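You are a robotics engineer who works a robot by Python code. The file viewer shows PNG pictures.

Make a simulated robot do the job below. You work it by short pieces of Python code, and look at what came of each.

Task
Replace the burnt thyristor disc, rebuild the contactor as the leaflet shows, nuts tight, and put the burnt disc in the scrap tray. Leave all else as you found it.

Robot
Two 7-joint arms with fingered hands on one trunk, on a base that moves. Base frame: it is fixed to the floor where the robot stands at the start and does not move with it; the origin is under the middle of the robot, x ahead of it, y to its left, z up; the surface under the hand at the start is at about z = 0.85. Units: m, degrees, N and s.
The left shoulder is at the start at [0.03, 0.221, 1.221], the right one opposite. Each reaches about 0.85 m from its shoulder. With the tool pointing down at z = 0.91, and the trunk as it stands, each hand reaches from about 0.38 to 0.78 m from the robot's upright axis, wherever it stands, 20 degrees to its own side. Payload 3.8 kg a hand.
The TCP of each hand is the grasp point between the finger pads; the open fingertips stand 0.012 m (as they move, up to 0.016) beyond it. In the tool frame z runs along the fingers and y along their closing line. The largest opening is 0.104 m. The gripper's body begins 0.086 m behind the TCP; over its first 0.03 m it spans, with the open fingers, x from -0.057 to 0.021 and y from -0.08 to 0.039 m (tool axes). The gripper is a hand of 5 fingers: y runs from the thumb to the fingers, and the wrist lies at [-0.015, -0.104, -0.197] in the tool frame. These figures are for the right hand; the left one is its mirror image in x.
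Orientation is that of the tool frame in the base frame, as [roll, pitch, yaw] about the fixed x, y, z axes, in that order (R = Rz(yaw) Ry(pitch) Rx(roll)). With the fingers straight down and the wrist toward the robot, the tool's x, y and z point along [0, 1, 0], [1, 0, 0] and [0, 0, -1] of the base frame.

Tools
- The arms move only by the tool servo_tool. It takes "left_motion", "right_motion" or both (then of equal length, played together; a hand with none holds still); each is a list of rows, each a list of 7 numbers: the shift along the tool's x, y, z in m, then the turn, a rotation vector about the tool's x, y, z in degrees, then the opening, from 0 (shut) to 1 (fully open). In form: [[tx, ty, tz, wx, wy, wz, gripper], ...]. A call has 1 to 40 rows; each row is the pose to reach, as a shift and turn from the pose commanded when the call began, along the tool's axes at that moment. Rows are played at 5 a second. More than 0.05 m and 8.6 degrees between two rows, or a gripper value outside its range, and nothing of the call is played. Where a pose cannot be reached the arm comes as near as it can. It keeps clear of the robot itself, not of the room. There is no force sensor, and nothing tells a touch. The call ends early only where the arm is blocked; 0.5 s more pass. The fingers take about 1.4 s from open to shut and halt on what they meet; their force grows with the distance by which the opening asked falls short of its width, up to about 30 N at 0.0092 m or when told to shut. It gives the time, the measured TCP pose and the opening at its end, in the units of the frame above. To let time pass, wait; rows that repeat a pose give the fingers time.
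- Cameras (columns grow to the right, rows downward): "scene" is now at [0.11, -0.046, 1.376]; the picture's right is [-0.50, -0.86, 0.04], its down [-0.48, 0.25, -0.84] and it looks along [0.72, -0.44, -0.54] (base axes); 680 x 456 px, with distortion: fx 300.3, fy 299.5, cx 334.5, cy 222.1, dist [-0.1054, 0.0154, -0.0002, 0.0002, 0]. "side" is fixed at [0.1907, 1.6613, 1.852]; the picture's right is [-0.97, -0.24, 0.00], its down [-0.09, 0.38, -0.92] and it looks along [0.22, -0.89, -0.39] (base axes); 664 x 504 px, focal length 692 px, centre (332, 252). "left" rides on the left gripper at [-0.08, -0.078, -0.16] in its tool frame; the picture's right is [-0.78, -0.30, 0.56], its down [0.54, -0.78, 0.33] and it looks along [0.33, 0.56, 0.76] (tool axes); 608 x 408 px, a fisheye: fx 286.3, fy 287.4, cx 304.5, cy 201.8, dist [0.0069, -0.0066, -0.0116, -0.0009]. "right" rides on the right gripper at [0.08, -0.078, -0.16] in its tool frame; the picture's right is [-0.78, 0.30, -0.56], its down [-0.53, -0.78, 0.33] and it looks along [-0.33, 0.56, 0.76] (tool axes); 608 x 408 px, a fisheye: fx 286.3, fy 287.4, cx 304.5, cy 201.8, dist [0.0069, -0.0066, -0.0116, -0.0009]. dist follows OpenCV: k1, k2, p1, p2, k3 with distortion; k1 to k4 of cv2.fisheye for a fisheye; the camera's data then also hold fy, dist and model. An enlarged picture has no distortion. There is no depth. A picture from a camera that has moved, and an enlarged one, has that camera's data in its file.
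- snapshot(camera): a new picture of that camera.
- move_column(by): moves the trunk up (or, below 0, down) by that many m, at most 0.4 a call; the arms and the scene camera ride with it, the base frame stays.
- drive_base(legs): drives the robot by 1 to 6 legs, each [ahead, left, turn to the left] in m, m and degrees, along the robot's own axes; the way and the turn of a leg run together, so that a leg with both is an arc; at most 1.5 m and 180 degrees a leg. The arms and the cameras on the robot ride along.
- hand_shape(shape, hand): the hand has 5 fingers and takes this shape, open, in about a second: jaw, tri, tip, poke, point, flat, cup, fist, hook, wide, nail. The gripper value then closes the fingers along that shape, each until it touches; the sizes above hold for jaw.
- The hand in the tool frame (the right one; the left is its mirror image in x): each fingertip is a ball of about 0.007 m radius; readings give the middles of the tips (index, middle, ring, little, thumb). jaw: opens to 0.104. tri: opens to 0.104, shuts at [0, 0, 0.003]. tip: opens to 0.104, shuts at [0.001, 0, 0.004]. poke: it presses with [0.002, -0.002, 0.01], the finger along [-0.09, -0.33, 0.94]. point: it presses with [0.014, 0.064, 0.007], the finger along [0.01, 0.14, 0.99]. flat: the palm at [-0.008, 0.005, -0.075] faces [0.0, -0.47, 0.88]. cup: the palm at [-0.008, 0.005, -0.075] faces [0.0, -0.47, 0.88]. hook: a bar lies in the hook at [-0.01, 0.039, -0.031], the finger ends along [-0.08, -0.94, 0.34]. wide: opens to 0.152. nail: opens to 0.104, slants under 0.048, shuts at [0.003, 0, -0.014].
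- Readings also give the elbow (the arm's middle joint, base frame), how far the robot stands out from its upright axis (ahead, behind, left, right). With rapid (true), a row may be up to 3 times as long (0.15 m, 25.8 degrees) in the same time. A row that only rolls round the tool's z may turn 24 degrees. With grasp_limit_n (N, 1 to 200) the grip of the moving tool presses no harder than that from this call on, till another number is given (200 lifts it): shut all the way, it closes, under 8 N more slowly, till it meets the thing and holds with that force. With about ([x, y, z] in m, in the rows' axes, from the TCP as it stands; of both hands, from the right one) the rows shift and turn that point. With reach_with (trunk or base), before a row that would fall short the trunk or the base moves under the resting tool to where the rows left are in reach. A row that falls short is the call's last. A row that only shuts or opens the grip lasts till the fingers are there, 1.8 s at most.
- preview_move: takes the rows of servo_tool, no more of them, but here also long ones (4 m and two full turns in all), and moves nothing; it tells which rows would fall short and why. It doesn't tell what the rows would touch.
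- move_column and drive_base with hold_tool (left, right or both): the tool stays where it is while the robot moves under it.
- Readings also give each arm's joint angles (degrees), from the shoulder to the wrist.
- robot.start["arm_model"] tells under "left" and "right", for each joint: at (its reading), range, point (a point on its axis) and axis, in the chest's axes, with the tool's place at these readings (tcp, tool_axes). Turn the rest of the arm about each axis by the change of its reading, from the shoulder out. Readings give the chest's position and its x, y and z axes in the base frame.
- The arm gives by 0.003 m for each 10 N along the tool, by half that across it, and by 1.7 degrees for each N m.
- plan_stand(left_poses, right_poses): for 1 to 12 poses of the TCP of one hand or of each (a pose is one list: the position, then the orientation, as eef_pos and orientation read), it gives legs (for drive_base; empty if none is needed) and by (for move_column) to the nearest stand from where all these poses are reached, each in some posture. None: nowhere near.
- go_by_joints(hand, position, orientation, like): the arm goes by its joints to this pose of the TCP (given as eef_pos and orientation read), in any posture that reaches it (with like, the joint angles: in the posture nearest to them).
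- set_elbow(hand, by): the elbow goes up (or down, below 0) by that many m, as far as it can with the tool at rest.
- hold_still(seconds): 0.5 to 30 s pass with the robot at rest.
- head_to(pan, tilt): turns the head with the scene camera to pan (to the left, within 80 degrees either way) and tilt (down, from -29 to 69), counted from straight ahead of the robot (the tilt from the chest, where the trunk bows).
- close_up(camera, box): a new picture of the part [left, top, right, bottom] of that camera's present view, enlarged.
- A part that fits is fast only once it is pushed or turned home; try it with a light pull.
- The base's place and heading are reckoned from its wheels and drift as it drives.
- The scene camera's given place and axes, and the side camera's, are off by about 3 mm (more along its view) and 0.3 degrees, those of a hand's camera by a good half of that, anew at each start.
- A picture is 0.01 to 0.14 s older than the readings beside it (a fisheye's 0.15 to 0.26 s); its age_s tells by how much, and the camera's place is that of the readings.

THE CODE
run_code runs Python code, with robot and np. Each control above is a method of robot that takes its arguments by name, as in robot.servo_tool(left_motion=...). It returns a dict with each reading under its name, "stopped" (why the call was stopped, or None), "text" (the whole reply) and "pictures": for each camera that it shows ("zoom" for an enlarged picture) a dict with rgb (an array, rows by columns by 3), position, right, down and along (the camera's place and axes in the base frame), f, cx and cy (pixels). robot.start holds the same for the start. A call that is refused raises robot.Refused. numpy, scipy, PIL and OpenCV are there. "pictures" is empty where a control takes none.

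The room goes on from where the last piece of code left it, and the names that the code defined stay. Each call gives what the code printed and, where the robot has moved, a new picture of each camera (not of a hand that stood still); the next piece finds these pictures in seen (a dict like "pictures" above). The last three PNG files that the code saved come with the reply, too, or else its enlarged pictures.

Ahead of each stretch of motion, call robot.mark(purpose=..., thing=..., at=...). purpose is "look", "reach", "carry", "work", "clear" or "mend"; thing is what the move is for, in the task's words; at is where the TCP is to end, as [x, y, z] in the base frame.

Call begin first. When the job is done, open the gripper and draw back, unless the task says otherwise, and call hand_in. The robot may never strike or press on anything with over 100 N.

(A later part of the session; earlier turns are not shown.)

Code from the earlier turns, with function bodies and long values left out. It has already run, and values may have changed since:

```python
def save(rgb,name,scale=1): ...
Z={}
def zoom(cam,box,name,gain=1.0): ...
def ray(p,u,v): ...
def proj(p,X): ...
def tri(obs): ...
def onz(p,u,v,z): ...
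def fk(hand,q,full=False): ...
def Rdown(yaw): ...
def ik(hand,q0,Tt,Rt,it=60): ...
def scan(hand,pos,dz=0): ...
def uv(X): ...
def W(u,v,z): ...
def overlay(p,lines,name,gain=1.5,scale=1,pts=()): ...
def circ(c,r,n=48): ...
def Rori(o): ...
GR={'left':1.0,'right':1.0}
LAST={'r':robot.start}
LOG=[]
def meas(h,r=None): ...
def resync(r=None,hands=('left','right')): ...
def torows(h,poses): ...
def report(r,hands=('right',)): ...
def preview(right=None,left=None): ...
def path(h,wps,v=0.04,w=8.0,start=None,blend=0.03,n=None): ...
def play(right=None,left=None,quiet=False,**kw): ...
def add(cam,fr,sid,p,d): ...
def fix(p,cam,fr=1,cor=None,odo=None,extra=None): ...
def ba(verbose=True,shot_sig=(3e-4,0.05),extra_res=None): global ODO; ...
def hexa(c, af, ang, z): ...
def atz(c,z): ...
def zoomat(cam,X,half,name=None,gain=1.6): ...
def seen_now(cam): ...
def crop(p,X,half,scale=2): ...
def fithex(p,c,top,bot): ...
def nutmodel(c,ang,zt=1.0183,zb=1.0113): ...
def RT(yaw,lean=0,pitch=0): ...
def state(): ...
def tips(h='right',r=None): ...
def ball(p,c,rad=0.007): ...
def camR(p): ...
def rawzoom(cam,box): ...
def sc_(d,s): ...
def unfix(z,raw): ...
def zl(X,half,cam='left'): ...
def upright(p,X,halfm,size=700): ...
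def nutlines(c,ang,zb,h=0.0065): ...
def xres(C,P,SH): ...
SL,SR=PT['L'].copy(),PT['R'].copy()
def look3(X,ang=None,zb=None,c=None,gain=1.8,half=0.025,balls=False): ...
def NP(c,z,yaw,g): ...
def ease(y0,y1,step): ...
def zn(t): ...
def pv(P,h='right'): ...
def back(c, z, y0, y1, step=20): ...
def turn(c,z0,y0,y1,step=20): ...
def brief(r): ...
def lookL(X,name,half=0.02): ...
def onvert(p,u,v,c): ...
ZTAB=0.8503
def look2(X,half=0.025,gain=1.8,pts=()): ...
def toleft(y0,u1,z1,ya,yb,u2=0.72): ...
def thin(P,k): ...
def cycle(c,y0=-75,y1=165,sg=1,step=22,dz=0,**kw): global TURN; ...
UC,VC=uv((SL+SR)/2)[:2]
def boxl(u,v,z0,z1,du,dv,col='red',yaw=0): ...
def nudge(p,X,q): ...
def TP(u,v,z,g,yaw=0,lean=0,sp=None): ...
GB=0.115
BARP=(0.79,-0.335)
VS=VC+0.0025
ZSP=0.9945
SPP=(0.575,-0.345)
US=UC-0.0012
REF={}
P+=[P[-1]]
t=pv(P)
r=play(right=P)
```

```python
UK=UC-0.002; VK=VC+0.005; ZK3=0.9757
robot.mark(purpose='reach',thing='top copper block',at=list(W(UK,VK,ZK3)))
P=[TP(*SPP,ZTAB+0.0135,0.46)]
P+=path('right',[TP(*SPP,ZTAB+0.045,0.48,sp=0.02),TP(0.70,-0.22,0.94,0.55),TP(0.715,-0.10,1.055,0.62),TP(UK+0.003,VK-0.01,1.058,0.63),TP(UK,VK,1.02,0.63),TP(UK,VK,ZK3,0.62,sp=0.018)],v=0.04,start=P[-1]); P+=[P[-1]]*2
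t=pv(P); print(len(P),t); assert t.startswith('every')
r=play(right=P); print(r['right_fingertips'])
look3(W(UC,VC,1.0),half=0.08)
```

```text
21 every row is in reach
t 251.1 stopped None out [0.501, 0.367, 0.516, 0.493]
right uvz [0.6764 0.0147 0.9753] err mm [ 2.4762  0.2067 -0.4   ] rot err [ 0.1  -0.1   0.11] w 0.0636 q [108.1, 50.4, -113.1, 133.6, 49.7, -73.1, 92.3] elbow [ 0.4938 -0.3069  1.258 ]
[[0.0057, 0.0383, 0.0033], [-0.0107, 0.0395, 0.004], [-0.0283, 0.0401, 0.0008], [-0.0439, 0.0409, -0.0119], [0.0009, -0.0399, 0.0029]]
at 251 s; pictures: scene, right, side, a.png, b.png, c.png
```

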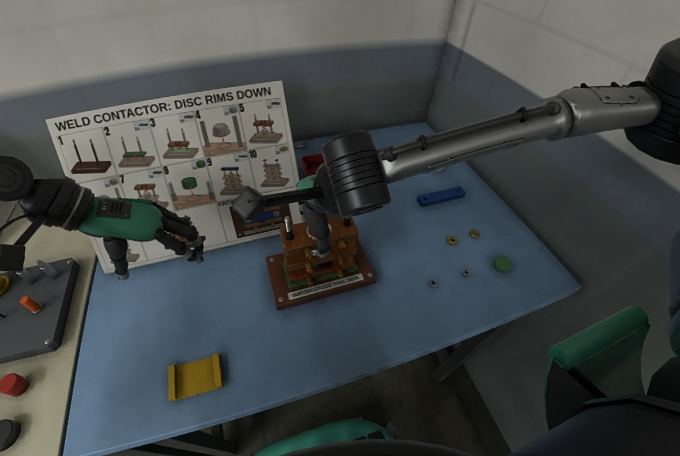

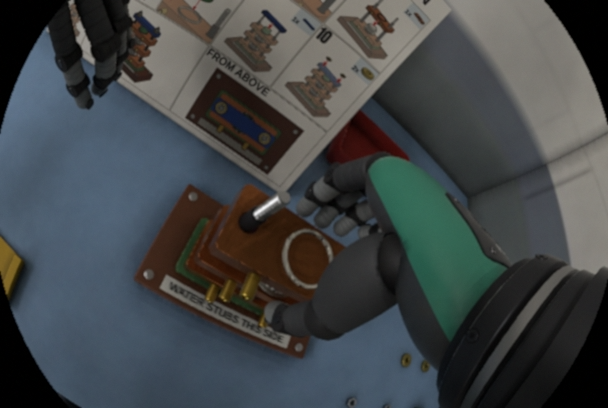

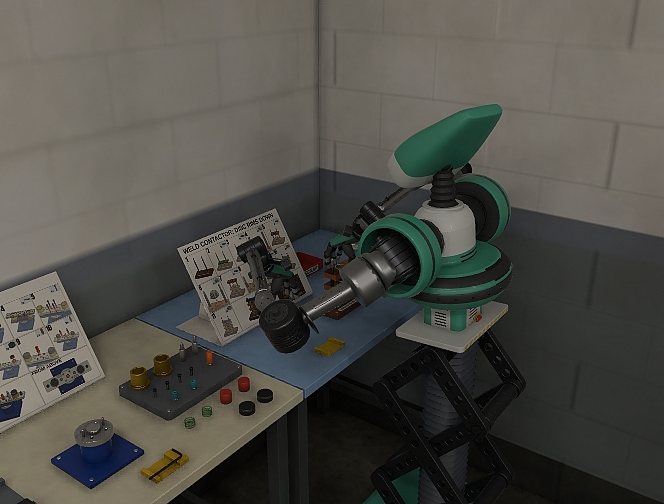

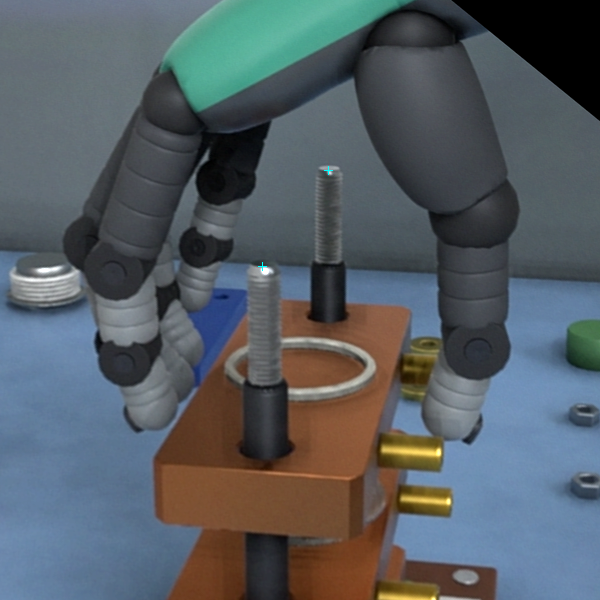

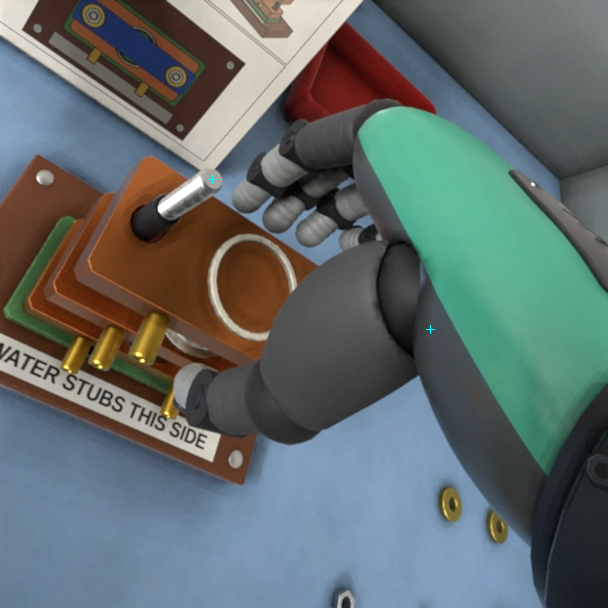

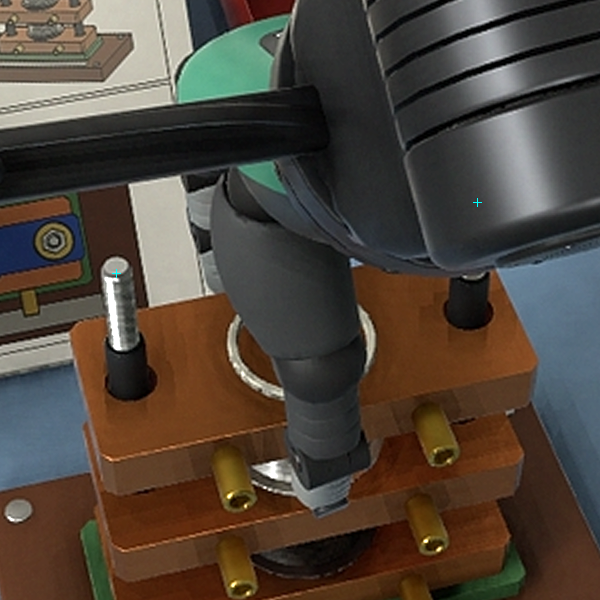

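```python
GK=0.33; TOPP=(0.79,-0.175)
robot.mark(purpose='carry',thing='top copper block',at=list(W(*TOPP,0.863)))
r=play(right=[TP(UK,VK,ZK3,0.52),TP(UK,VK,ZK3,GK),TP(UK,VK,ZK3,GK)],grasp_limit_n=200); print(r['right_fingertips'])
r=play(right=[TP(UK,VK,ZK3+d,GK) for d in (0.002,0.005,0.008,0.012,0.016,0.018,0.018,0.018)]); print(r['right_fingertips'])
look3(W(UC,VC,1.0),half=0.08)
```

```text
t 253.0 stopped None out [0.501, 0.367, 0.516, 0.493]
right uvz [0.6765 0.0145 0.9755] err mm [ 2.5546  0.0227 -0.2   ] rot err [ 0.2  -0.1  -0.09] w 0.0393 q [108.2, 50.5, -113.1, 133.6, 49.8, -73.0, 92.1] elbow [ 0.4938 -0.3069  1.258 ]
[[0.0063, 0.0301, 0.0036], [-0.0116, 0.0298, 0.0039], [-0.028, 0.0299, 0.0018], [-0.0419, 0.0253, -0.0116], [0.0013, -0.0292, 0.0024]]
t 254.8 stopped None out [0.502, 0.367, 0.515, 0.493]
right uvz [0.6752 0.0141 0.9932] err mm [ 1.3195 -0.3951 -0.5   ] rot err [0.1  0.   0.01] w 0.0403 q [108.5, 50.9, -111.5, 133.7, 51.7, -73.7, 90.9] elbow [ 0.4924 -0.3086  1.267 ]
[[0.0063, 0.0301, 0.0036], [-0.0115, 0.0301, 0.0048], [-0.0278, 0.0304, 0.0004], [-0.0419, 0.0253, -0.0116], [-0.0001, -0.0293, 0.0025]]
at 255 s; pictures: scene, right, side, a.png, b.png, c.png
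```

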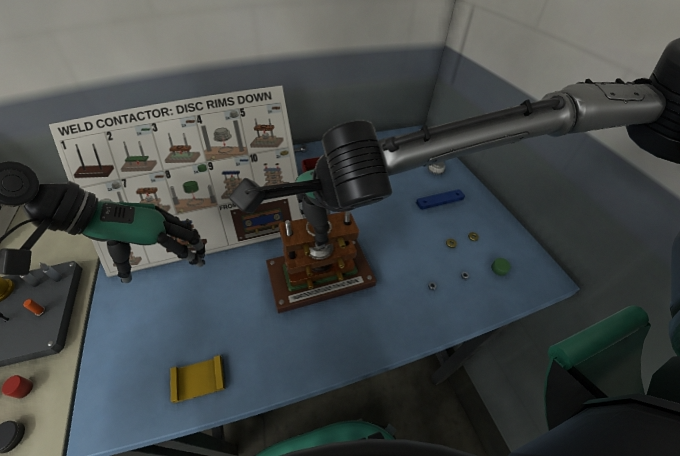

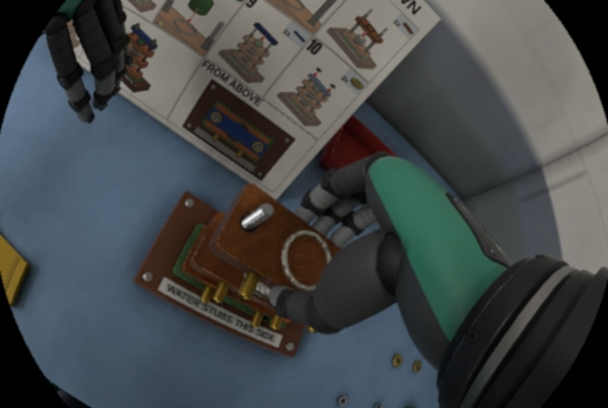

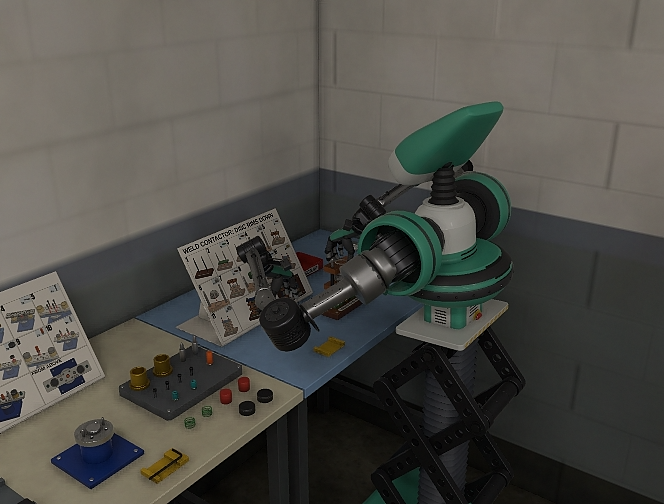

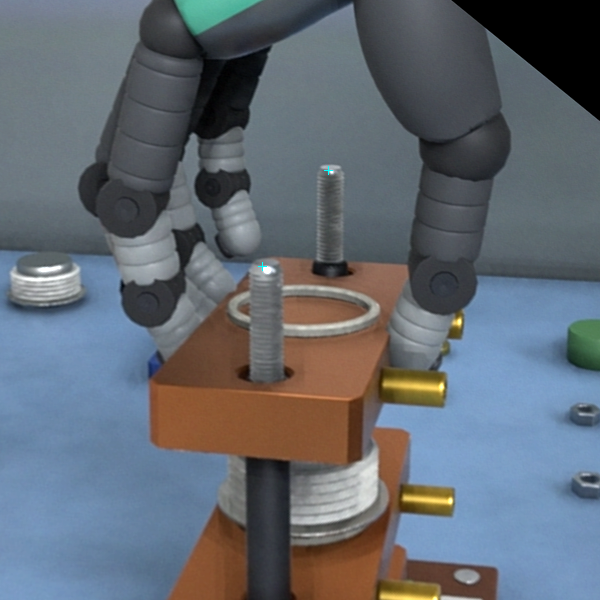

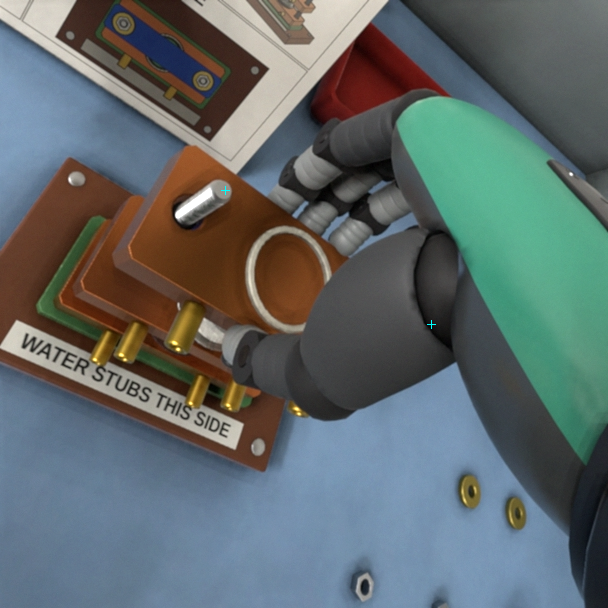

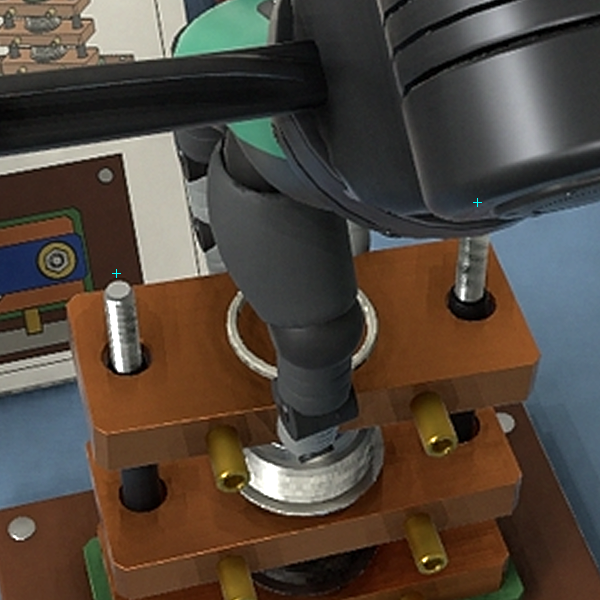

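```python
r=play(right=[TP(UK,VK,ZK3+d,GK) for d in (0.021,0.026,0.032,0.038,0.044,0.05,0.056,0.062,0.068,0.073,0.076,0.076,0.076)]); print(r['right_fingertips'])
look3(W(UC,VC,1.03),half=0.08)
```

```text
t 257.5 stopped None out [0.502, 0.367, 0.515, 0.497]
right uvz [0.6749 0.013  1.0506] err mm [ 0.9365 -1.5367 -1.1   ] rot err [ 0.1  -0.1   0.01] w 0.0403 q [113.5, 52.7, -104.9, 134.1, 62.1, -77.5, 85.8] elbow [ 0.4766 -0.3168  1.284 ]
[[0.0063, 0.0301, 0.0036], [-0.0108, 0.0296, 0.0039], [-0.0278, 0.0304, 0.0004], [-0.0419, 0.0253, -0.0116], [-0.0001, -0.0293, 0.0025]]
at 258 s; pictures: scene, right, side, a.png, b.png, c.png
```

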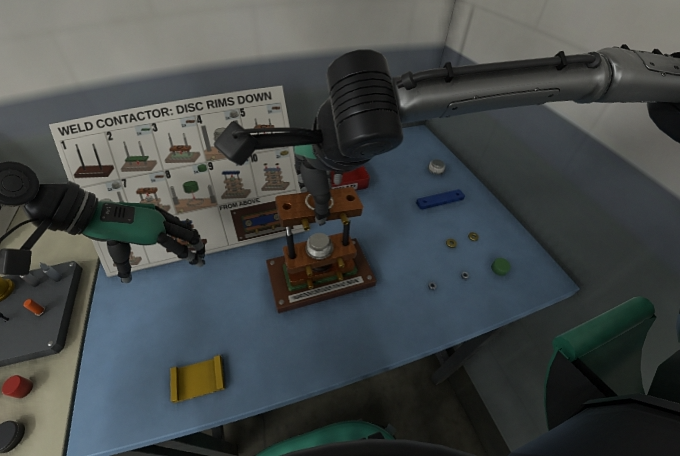

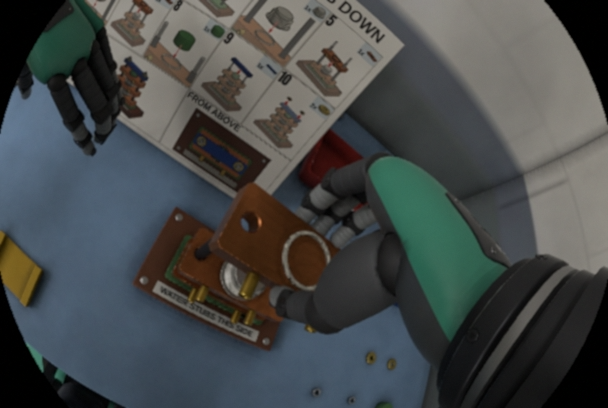

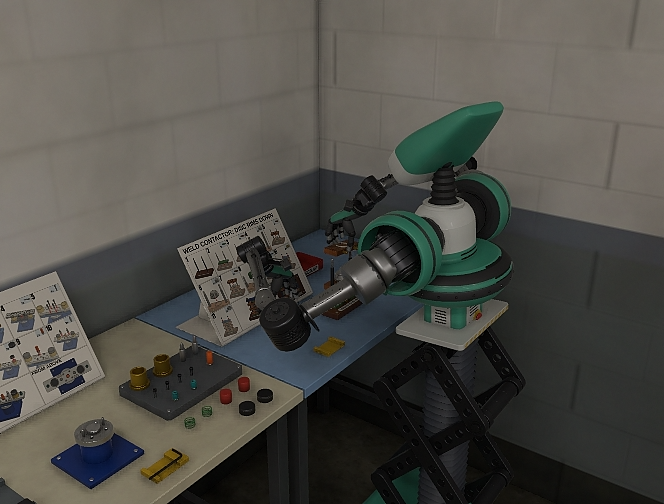

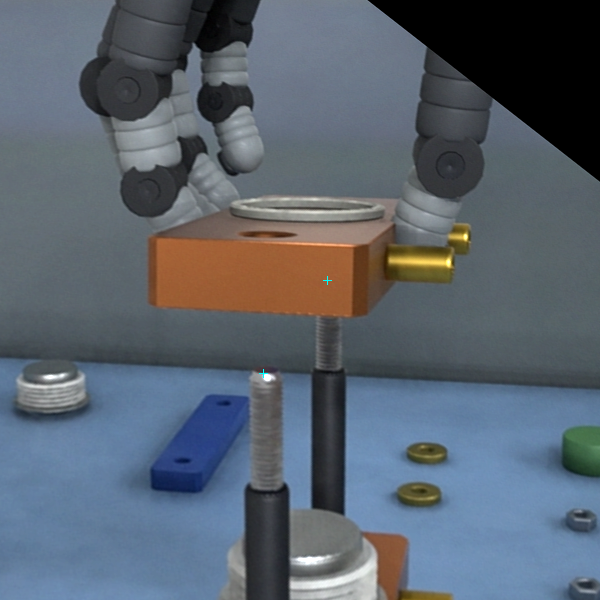

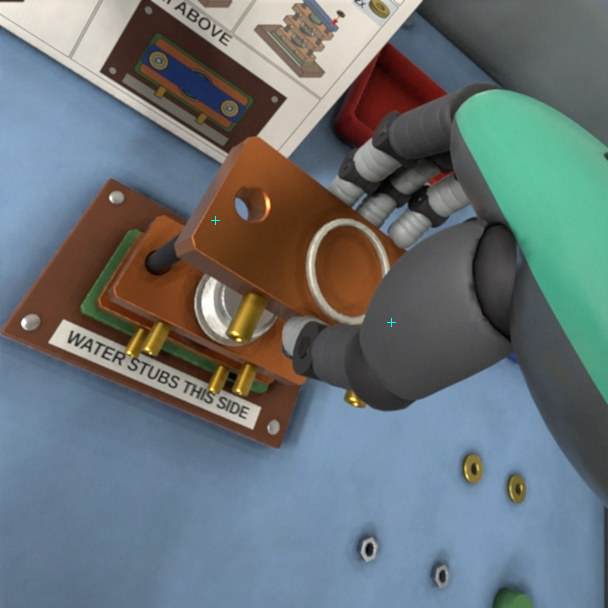

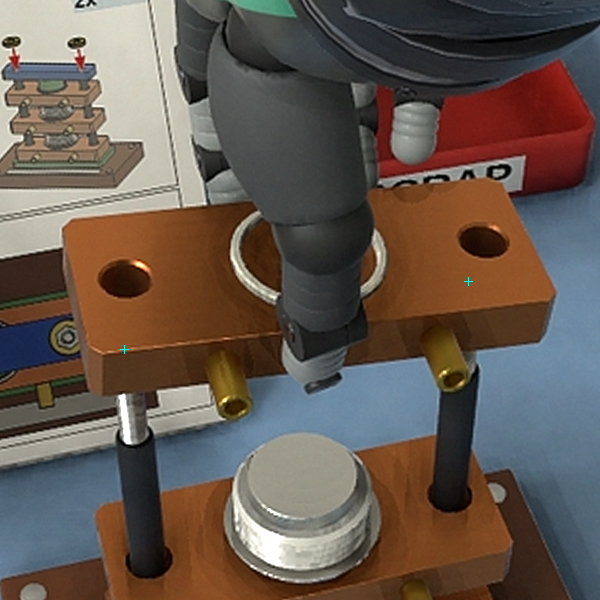

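```python
P=path('right',[TP(0.69,-0.03,1.066,GK,0,-3),TP(0.735,-0.135,1.05,GK,0,-5),TP(0.785,-0.172,0.96,GK,0,-6),TP(*TOPP,0.90,GK,0,-6),TP(*TOPP,ZTAB+0.024,GK,0,-6,sp=0.018),TP(*TOPP,ZTAB+0.0125,GK,0,-5,sp=0.006)],v=0.035); P+=[P[-1]]
t=pv(P); print(len(P),t); assert t.startswith('every')
r=play(right=P); print(r['right_fingertips'])
look2(W(*TOPP,0.86),half=0.085)
```

```text
15 every row is in reach
t 260.8 stopped None out [0.595, 0.367, 0.515, 0.54]
right uvz [ 0.7912 -0.1741  0.8687] err mm [1.2349 0.9436 5.9   ] rot err [-0.8  -0.8   0.01] w 0.0407 q [95.3, 61.6, -118.8, 103.3, 41.8, -44.8, 66.6] elbow [ 0.4526 -0.3458  1.2136]
[[0.0055, 0.0283, 0.0041], [-0.0108, 0.0296, 0.0039], [-0.0283, 0.026, -0.0005], [-0.0419, 0.0253, -0.0116], [0.0001, -0.03, 0.0038]]
at 261 s; pictures: scene, right, side, b.png, c.png
```

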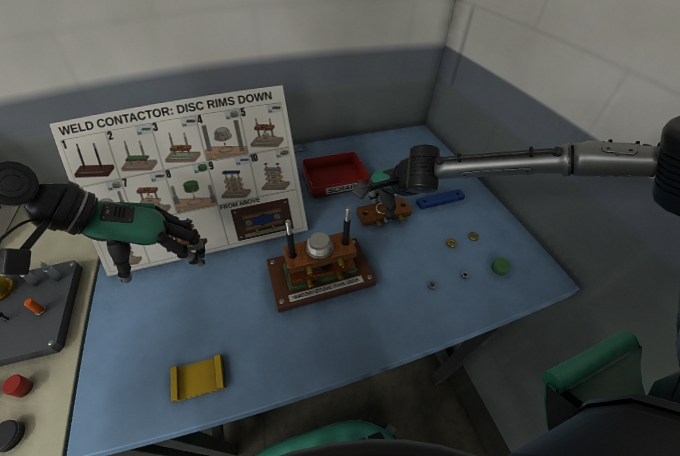

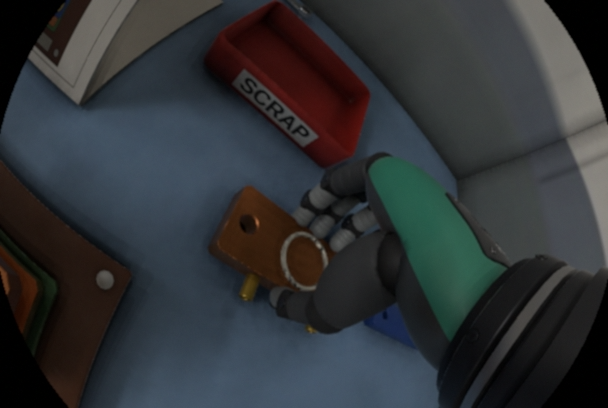

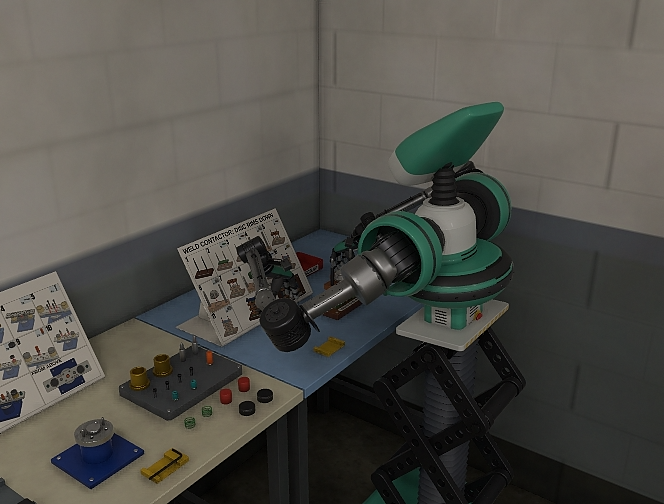

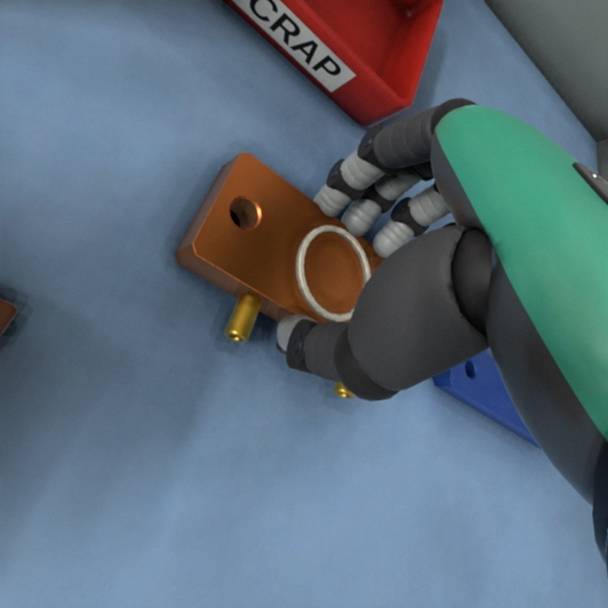

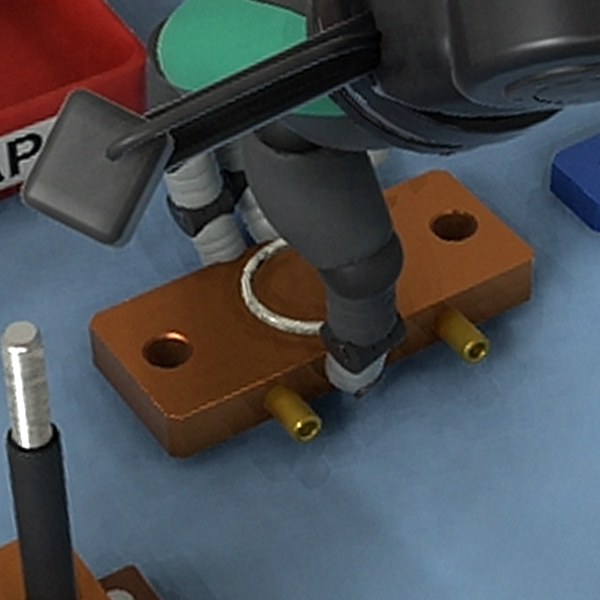

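```python
zc=nudge(Z['c'],SR,(21,334)); zb=Z['b']
print('left hole',tri([(zc,167,351),(zb,246,213)]), uv(tri([(zc,167,351),(zb,246,213)])[0]))
print('stub end',uv(tri([(zc,307,428),(zb,236,338)])[0]))
for z_ in (0.8665,0.8695):
    a,b=onz(zc,167,351,z_),onz(zc,453,227,z_); print(z_,uv(a),uv(b),np.linalg.norm(a-b))
T=tips(); print(uv(T[0]),uv(T[4]))
z=upright(zl(W(*TOPP,0.86),30),W(*TOPP,0.862),0.06,700); overlay(z,[],'a.png',1.8)
z=zoomat('side',W(*TOPP,0.862),25,'b',2.2)
z=upright(zl(W(*TOPP,0.86),30,'scene'),W(*TOPP,0.86),0.07,900); overlay(z,[ball(z,T[4])],'c.png',2.2)
```

```text
left hole (array([ 0.6744, -0.4282,  0.8738]), [0.0001, 0.0001]) [ 0.7883 -0.1294  0.8738]
stub end [ 0.749  -0.1492  0.867 ]
0.8665 [ 0.7947 -0.1327  0.8665] [ 0.7934 -0.2283  0.8665] 0.09556250334350389
0.8695 [ 0.7921 -0.1313  0.8695] [ 0.7908 -0.2263  0.8695] 0.09497158788749892
[ 0.8196 -0.169   0.8645] [ 0.7613 -0.1744  0.8645]
at 261 s; pictures: a.png, b.png, c.png
```

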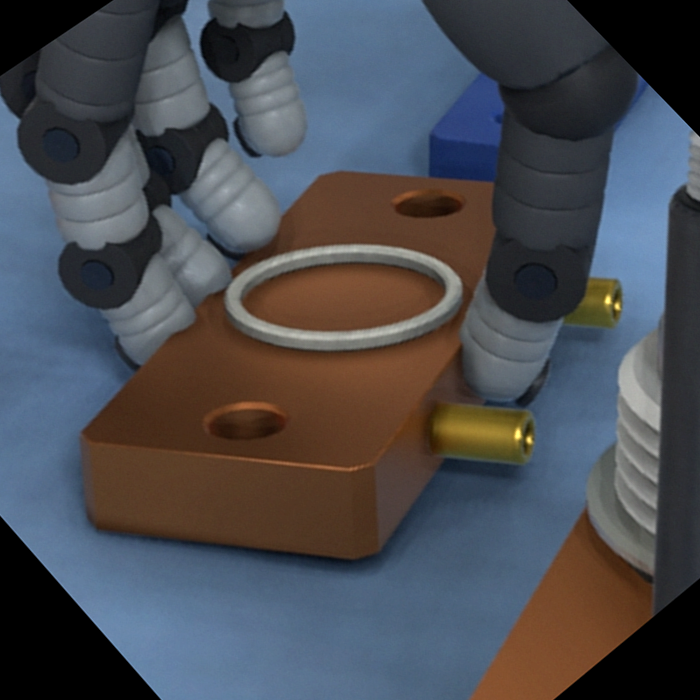

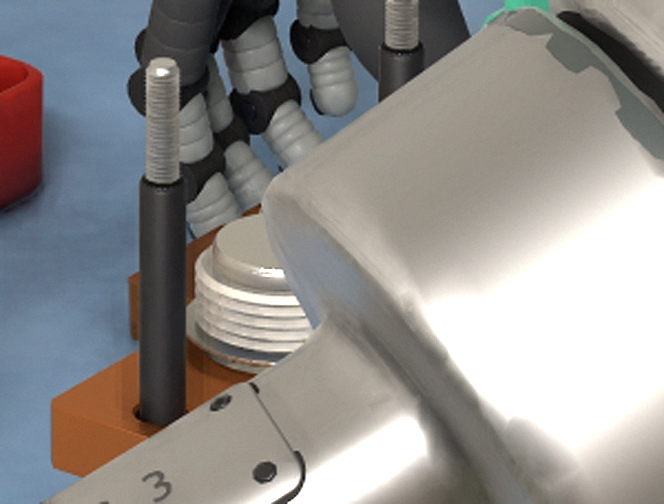

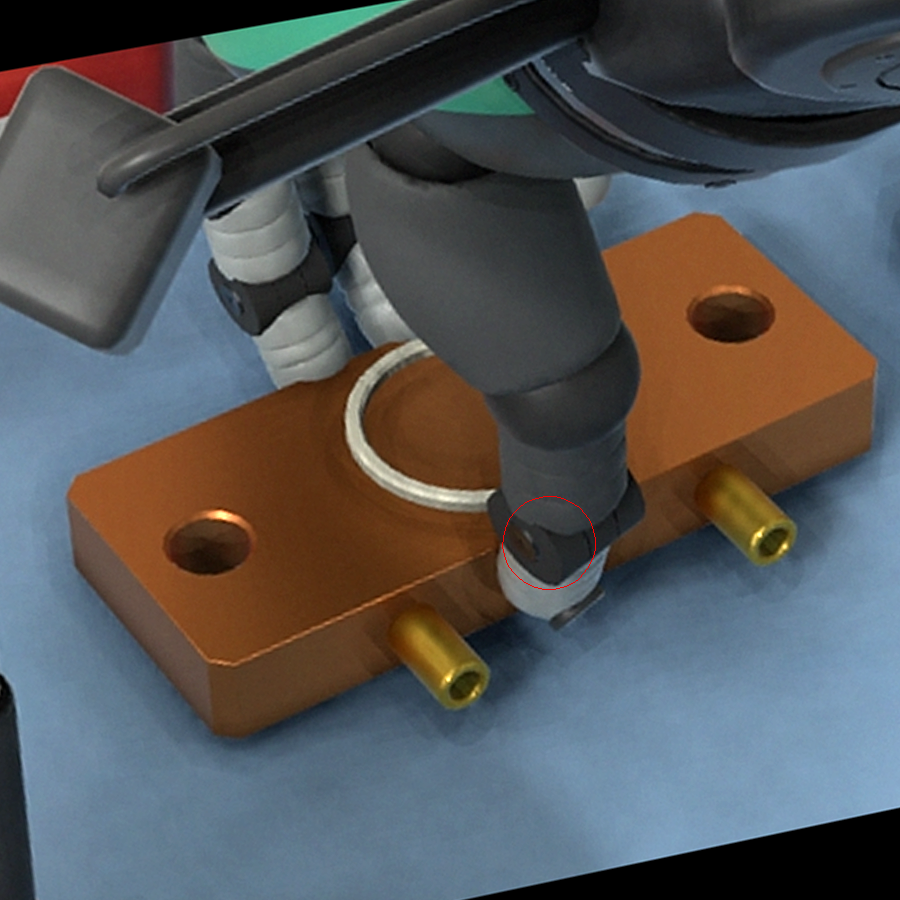

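```python
X=W(UC,VC,0.95)
def discl(c,z0,col='red'):
    return [(circ(atz(c,z0+h),r_),col) for h,r_ in ((0.004,0.0235),(0.020,0.020),(0.026,0.0155))]
z=upright(zl(X,95),W(UC,VC,0.975),0.065,900); Z['a']=z; overlay(z,discl(W(UC,VC,0),0.9368),'a.png',1.7,pts=[SL,SR])
ND=W(0.917,-0.385,0.863)
z=upright(zl(ND,14),ND,0.05,700); Z['b']=z; overlay(z,[],'b.png',1.7,pts=[ND])
z=zoomat('scene',ND,15); Z['c']=z; overlay(z,[],'c.png',1.7,pts=[ND])
```

```text
at 261 s; pictures: a.png, b.png, c.png
```

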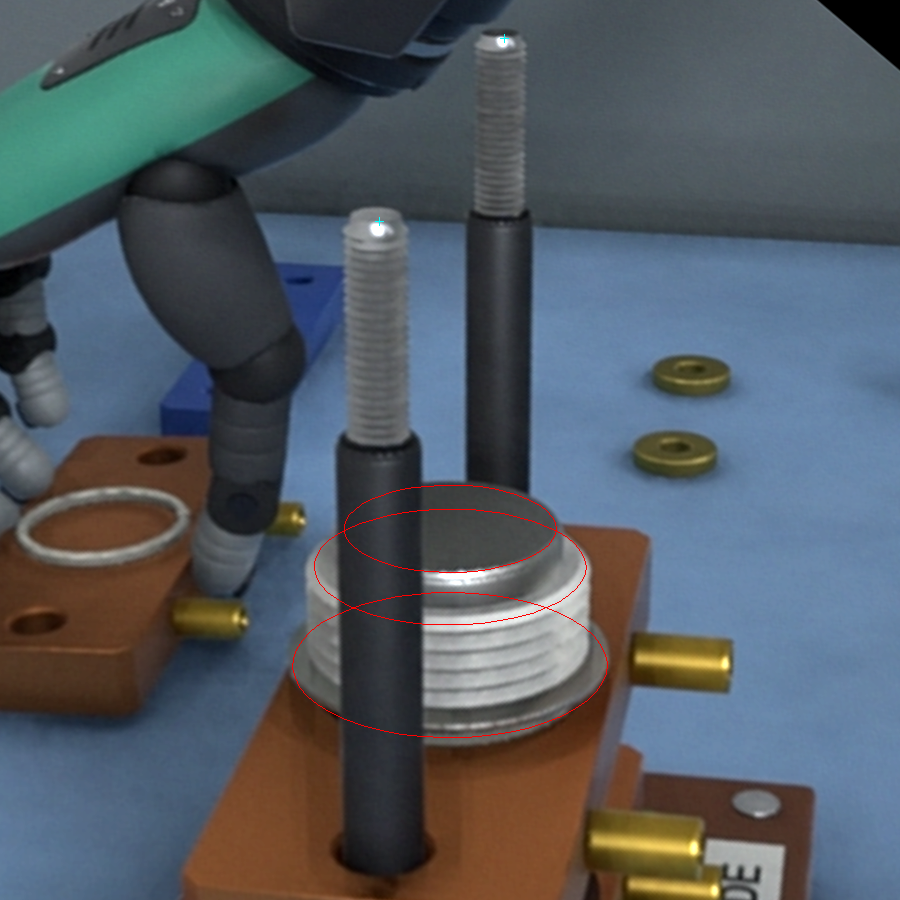

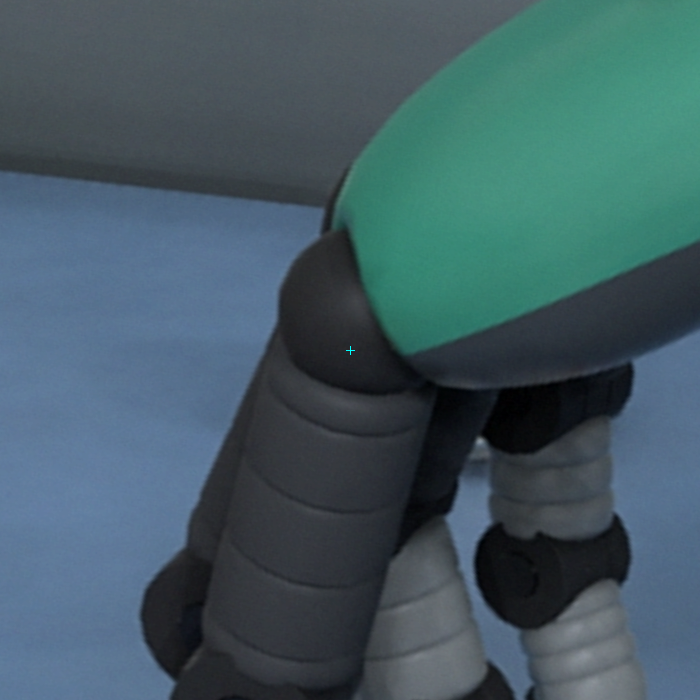

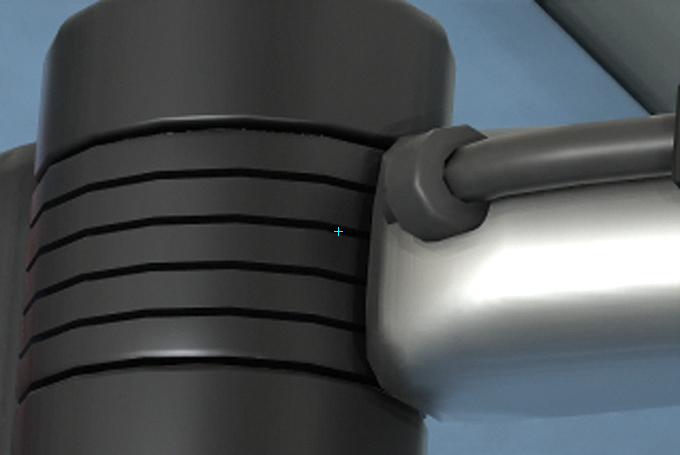

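```python
import os,glob
fs_=sorted(glob.glob('*.png')); print(len(fs_)); print([f for f in fs_ if 'scene' in f])
print([(r['time_s'],r['right_orientation']) for r in LOG])
```

```text
6
[]
[(2.6, [-179.8, 0.1, 76.9]), (9.6, [179.9, 0.1, 37.2]), (10.9, [-180.0, 0.1, 36.9]), (12.7, [179.7, 0.1, 36.8]), (15.0, [179.7, 0.0, 36.7]), (15.9, [-179.9, 0.2, 36.8]), (19.2, [-179.9, 0.2, 36.8]), (20.3, [-180.0, 0.2, 36.8]), (22.0, [-179.9, 0.2, 36.8]), (23.8, [180.0, 0.0, 66.7]), (26.3, [179.9, 0.4, -143.0]), (32.7, [-179.7, 0.1, -8.0]), (35.8, [180.0, 0.1, -128.3]), (44.5, [179.8, 0.2, -128.0]), (52.9, [180.0, 0.4, -128.1]), (61.7, [179.9, 0.4, -127.8]), (70.5, [-179.8, 0.4, -128.2]), (78.7, [-179.8, -0.1, -128.0]), (87.3, [-179.6, 0.5, -128.0]), (95.7, [-179.9, 0.5, -128.1]), (104.3, [179.8, 0.4, -127.7]), (108.9, [-179.9, 0.0, -8.0]), (113.2, [179.7, 0.7, -128.2]), (114.0, [179.7, 0.5, -128.2]), (115.4, [179.8, 0.2, -128.2]), (120.1, [180.0, -0.1, 97.0]), (125.9, [-179.8, 0.0, -23.1]), (131.4, [-179.7, 0.0, -82.9]), (140.7, [-179.9, 0.6, -83.4]), (150.1, [-179.9, 0.8, -83.4]), (159.7, [-179.8, 0.5, -83.1]), (169.2, [-179.6, 0.0, -83.2]), (178.4, [179.8, 0.3, -83.1]), (179.8, [180.0, 0.0, -58.1]), (186.7, [-179.7, 0.0, 97.0]), (188.6, [-179.8, 0.0, 93.9]), (192.9, [-179.8, 0.2, 67.2]), (194.6, [180.0, 0.2, 67.3]), (195.5, [-180.0, 0.1, 67.1]), (197.0, [-180.0, 0.2, 66.8]), (200.4, [-179.9, 0.2, 96.7]), (202.0, [-179.9, 0.2, 96.8]), (203.4, [-179.9, 0.2, 96.7]), (207.3, [179.6, 0.1, 81.9]), (211.4, [-180.0, 0.1, 82.0]), (213.1, [179.9, 0.0, 82.0]), (214.8, [179.9, 0.0, 82.0]), (218.1, [179.8, 0.1, 81.8]), (220.0, [179.9, 0.1, 79.9]), (224.7, [179.9, 0.2, 67.0]), (226.4, [179.7, 0.2, 67.2]), (228.1, [179.8, 0.2, 67.2]), (230.0, [179.9, 0.2, 66.9]), (234.1, [179.6, 0.0, 66.9]), (239.0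, [-179.9, 0.0, 66.8]), (241.2, [-179.9, 0.0, 66.8]), (245.7, [179.9, 0.3, 66.8]), (251.1, [-179.9, 0.1, 66.8]), (253.0, [-179.8, 0.1, 67.0]), (254.8, [-179.9, 0.0, 66.9]), (257.5, [-179.9, 0.1, 66.9]), (260.8, [179.2, 5.8, 66.9])]
at 261 s; pictures: none, as the robot has not moved
```

```python
pT,RTm=meas('right')
def tl(x,y,z): return pT+RTm@np.array([x,y,z])
def plane_lines(xs,y=0):
    return [(np.array([tl(x,y,-h) for h in np.linspace(0.06,0.125,8)]),c) for x,c in zip(xs,('red','yellow','cyan','magenta'))]
Xp=tl(0.01,0,-0.085)
zA=upright(zl(Xp,60),Xp,0.09,900); overlay(zA,plane_lines((0.021,0.01)),'a.png',1.9)
zB=zoomat('right',Xp,110); overlay(zB,plane_lines((0.021,0.01)),'b.png',1.9,1.4)
zC=upright(zl(Xp,45,'scene'),Xp,0.09,900); overlay(zC,plane_lines((0.021,0.01)),'c.png',1.9)
```

```text
at 261 s; pictures: a.png, b.png, c.png
```

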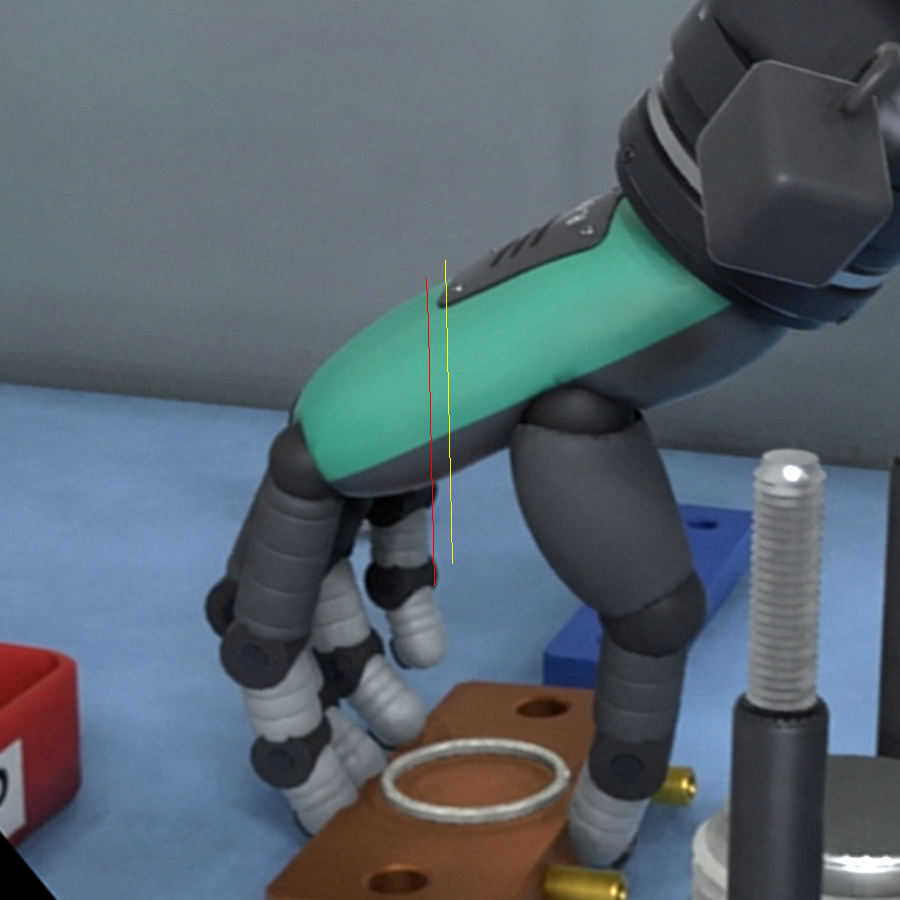

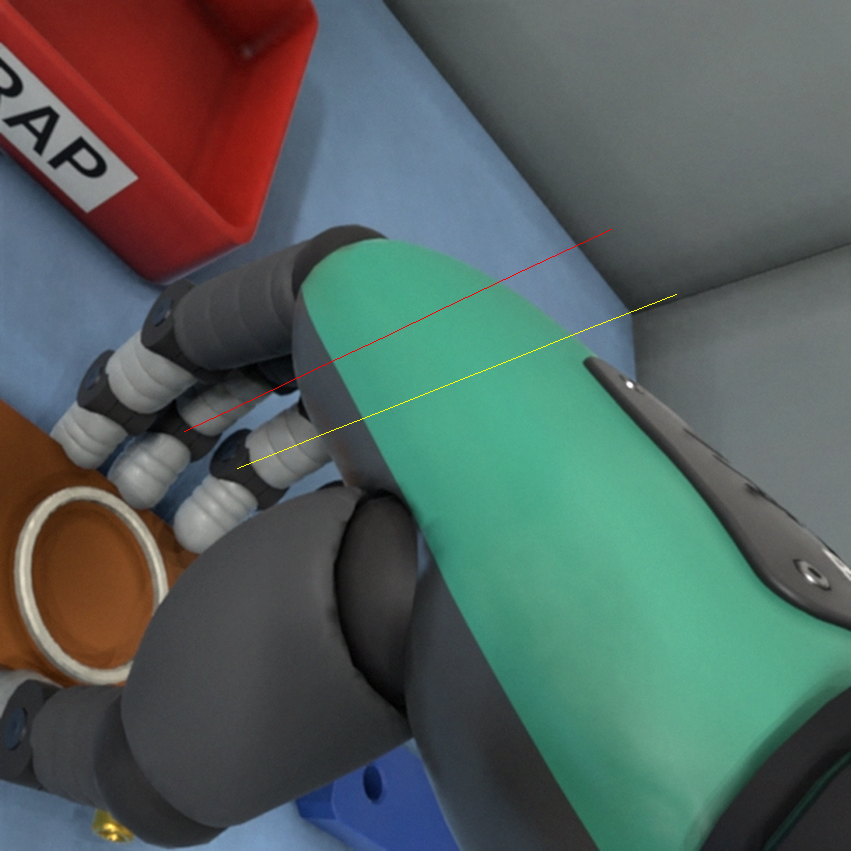

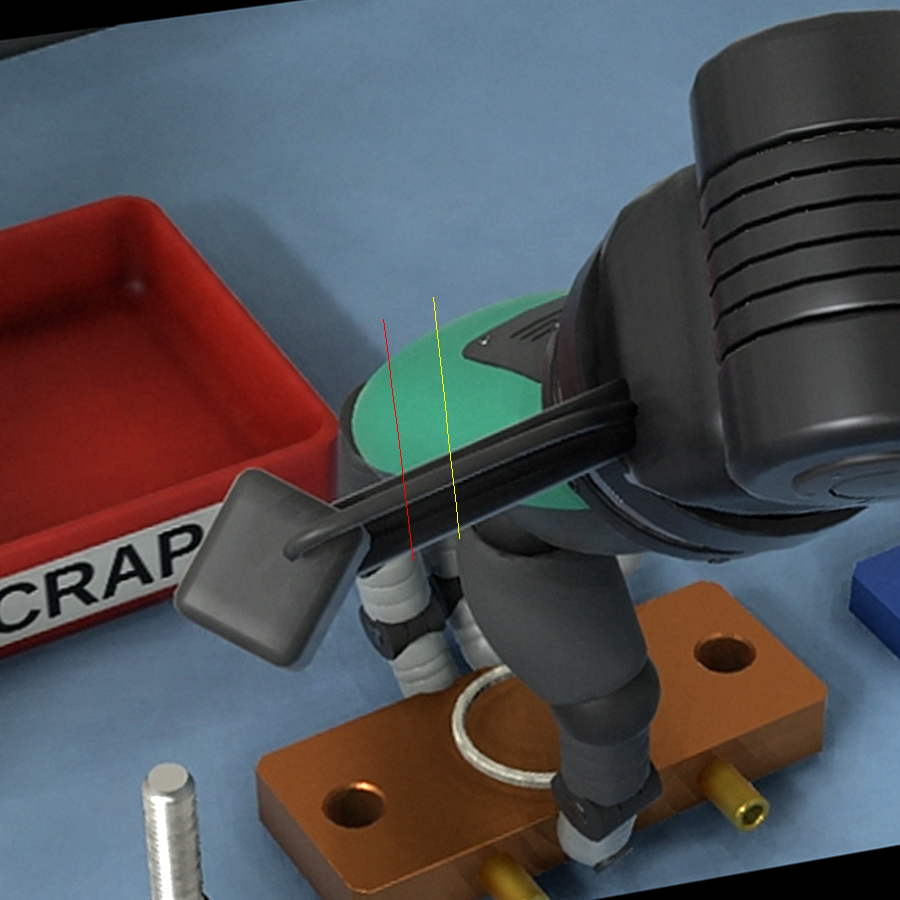

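```python
A0,A1=np.array([333,481.]),np.array([727,305.])
for qb in [(303,292),(334,361),(363,418),(395,480),(425,530),(500,680),(598,850)]:
    best=min((tri([(zA,*(A0+t*(A1-A0))),(zB,qb[0]/1.4,qb[1]/1.4)]) for t in np.linspace(-0.1,1.1,241)),key=lambda a:np.linalg.norm(np.cross(ray(zB,qb[0]/1.4,qb[1]/1.4)[1],a[0]-zB['position'])))
    print(qb,RTm.T@(best[0]-pT)*1000,best[1])
print('plate corner',RTm.T@(tri([(zA,440,306),(zB,586/1.4,361/1.4),(zC,465,357)])[0]-pT)*1000)
print('screws',RTm.T@(tri([(zA,459,289),(zB,631/1.4,385/1.4),(zC,485,341)])[0]-pT)*1000,RTm.T@(tri([(zA,588,231),(zB,812/1.4,574/1.4)])[0]-pT)*1000)
```

```text
(303, 292) [ 30.8361   1.9889 -93.3643] [0.0, 0.0]
(334, 361) [  32.8799  -15.2567 -103.6095] [0.0, 0.0]
(363, 418) [  32.9344  -24.6482 -108.9748] [0.0, 0.0]
(395, 480) [  32.6391  -32.62   -113.4341] [0.0, 0.0]
(425, 530) [  30.4237  -36.5375 -115.1096] [0.0, 0.0]
(500, 680) [  31.3005  -50.2098 -123.104 ] [0.0, 0.0]
(598, 850) [  28.1975  -59.2497 -127.5322] [0.0001, 0.0001]
plate corner [   5.3251    0.5749 -111.7379]
screws [   1.6475   -1.7126 -114.7292] [  -4.4956  -24.4839 -127.9794]
at 261 s; pictures: none, as the robot has not moved
```

```python
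for nm,a,b in (('knuckle',(333,481),(303,292)),('dimple',(556,382),(425,530))):
    X,e=tri([(zA,*a),(zB,b[0]/1.4,b[1]/1.4)]); print(nm,RTm.T@(X-pT)*1000,e)
# scene silhouette of the palm's index side, cut with planes y=const
for q in [(353,430),(365,455),(390,473),(545,505),(575,509)]:
    o,d=ray(zC,*q); o=RTm.T@(o-pT); d=RTm.T@d
    # boundary plane: z = -0.0775+0.56*(y-0.022)
    t=(-0.0775+0.56*(o[1]-0.022)-o[2])/(d[2]-0.56*d[1]); print(q,(o+t*d)*1000)
for q in [(303,292),(334,361),(363,418),(395,480),(425,530),(500,680)]:
    o,d=ray(zB,q[0]/1.4,q[1]/1.4); o=RTm.T@(o-pT); d=RTm.T@d
    t=(-0.0775+0.56*(o[1]-0.022)-o[2])/(d[2]-0.56*d[1]); print(q,(o+t*d)*1000)
```

```text
knuckle [ 18.6785  21.4195 -78.2835] [0.001, 0.001]
dimple [  16.8821  -25.136  -104.0595] [0.0011, 0.0011]
(353, 430) [ 18.3283  26.8812 -74.7665]
(365, 455) [ 24.5683   8.9624 -84.8011]
(390, 473) [ 27.2396  -7.3671 -93.9456]
(545, 505) [  21.7288  -58.5494 -122.6077]
(575, 509) [  20.2027  -66.5497 -127.0878]
(303, 292) [ 20.3283  18.4527 -79.4865]
(334, 361) [ 21.2922  -0.5022 -90.1012]
(363, 418) [ 21.0021 -11.7626 -96.4071]
(395, 480) [  20.6322  -21.7132 -101.9794]
(425, 530) [  19.4132  -27.844  -105.4126]
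(500, 680) [  19.4618  -43.9365 -114.4244]
at 261 s; pictures: none, as the robot has not moved
```

```python
robot.mark(purpose='clear',thing='top copper block',at=list(W(0.78,-0.17,0.92)))
r=play(right=[TP(*TOPP,ZTAB+0.016,0.5,0,-5),TP(*TOPP,ZTAB+0.016,0.62,0,-5),TP(*TOPP,ZTAB+0.032,0.63,0,-5),TP(0.785,-0.172,ZTAB+0.06,0.65,0,-6)],quiet=True)
r=robot.hand_shape(shape='tri',hand='right'); LAST['r']=r; GR['right']=1.0
print(r['right_fingertips'])
X=W(*TOPP,0.865)
z=upright(zl(X,30),X,0.07,800); Z['a']=z; overlay(z,[],'a.png',1.8)
z=zoomat('right',X,80); Z['b']=z; overlay(z,[],'b.png',1.8,1.3)
```

```text
[[0.009, 0.0577, 0.0024], [-0.0087, 0.059, 0.0037], [-0.0252, -0.0064, -0.0531], [-0.0374, -0.0089, -0.058], [0.0005, -0.0587, 0.0021]]
at 265 s; pictures: scene, right, side, a.png, b.png
```

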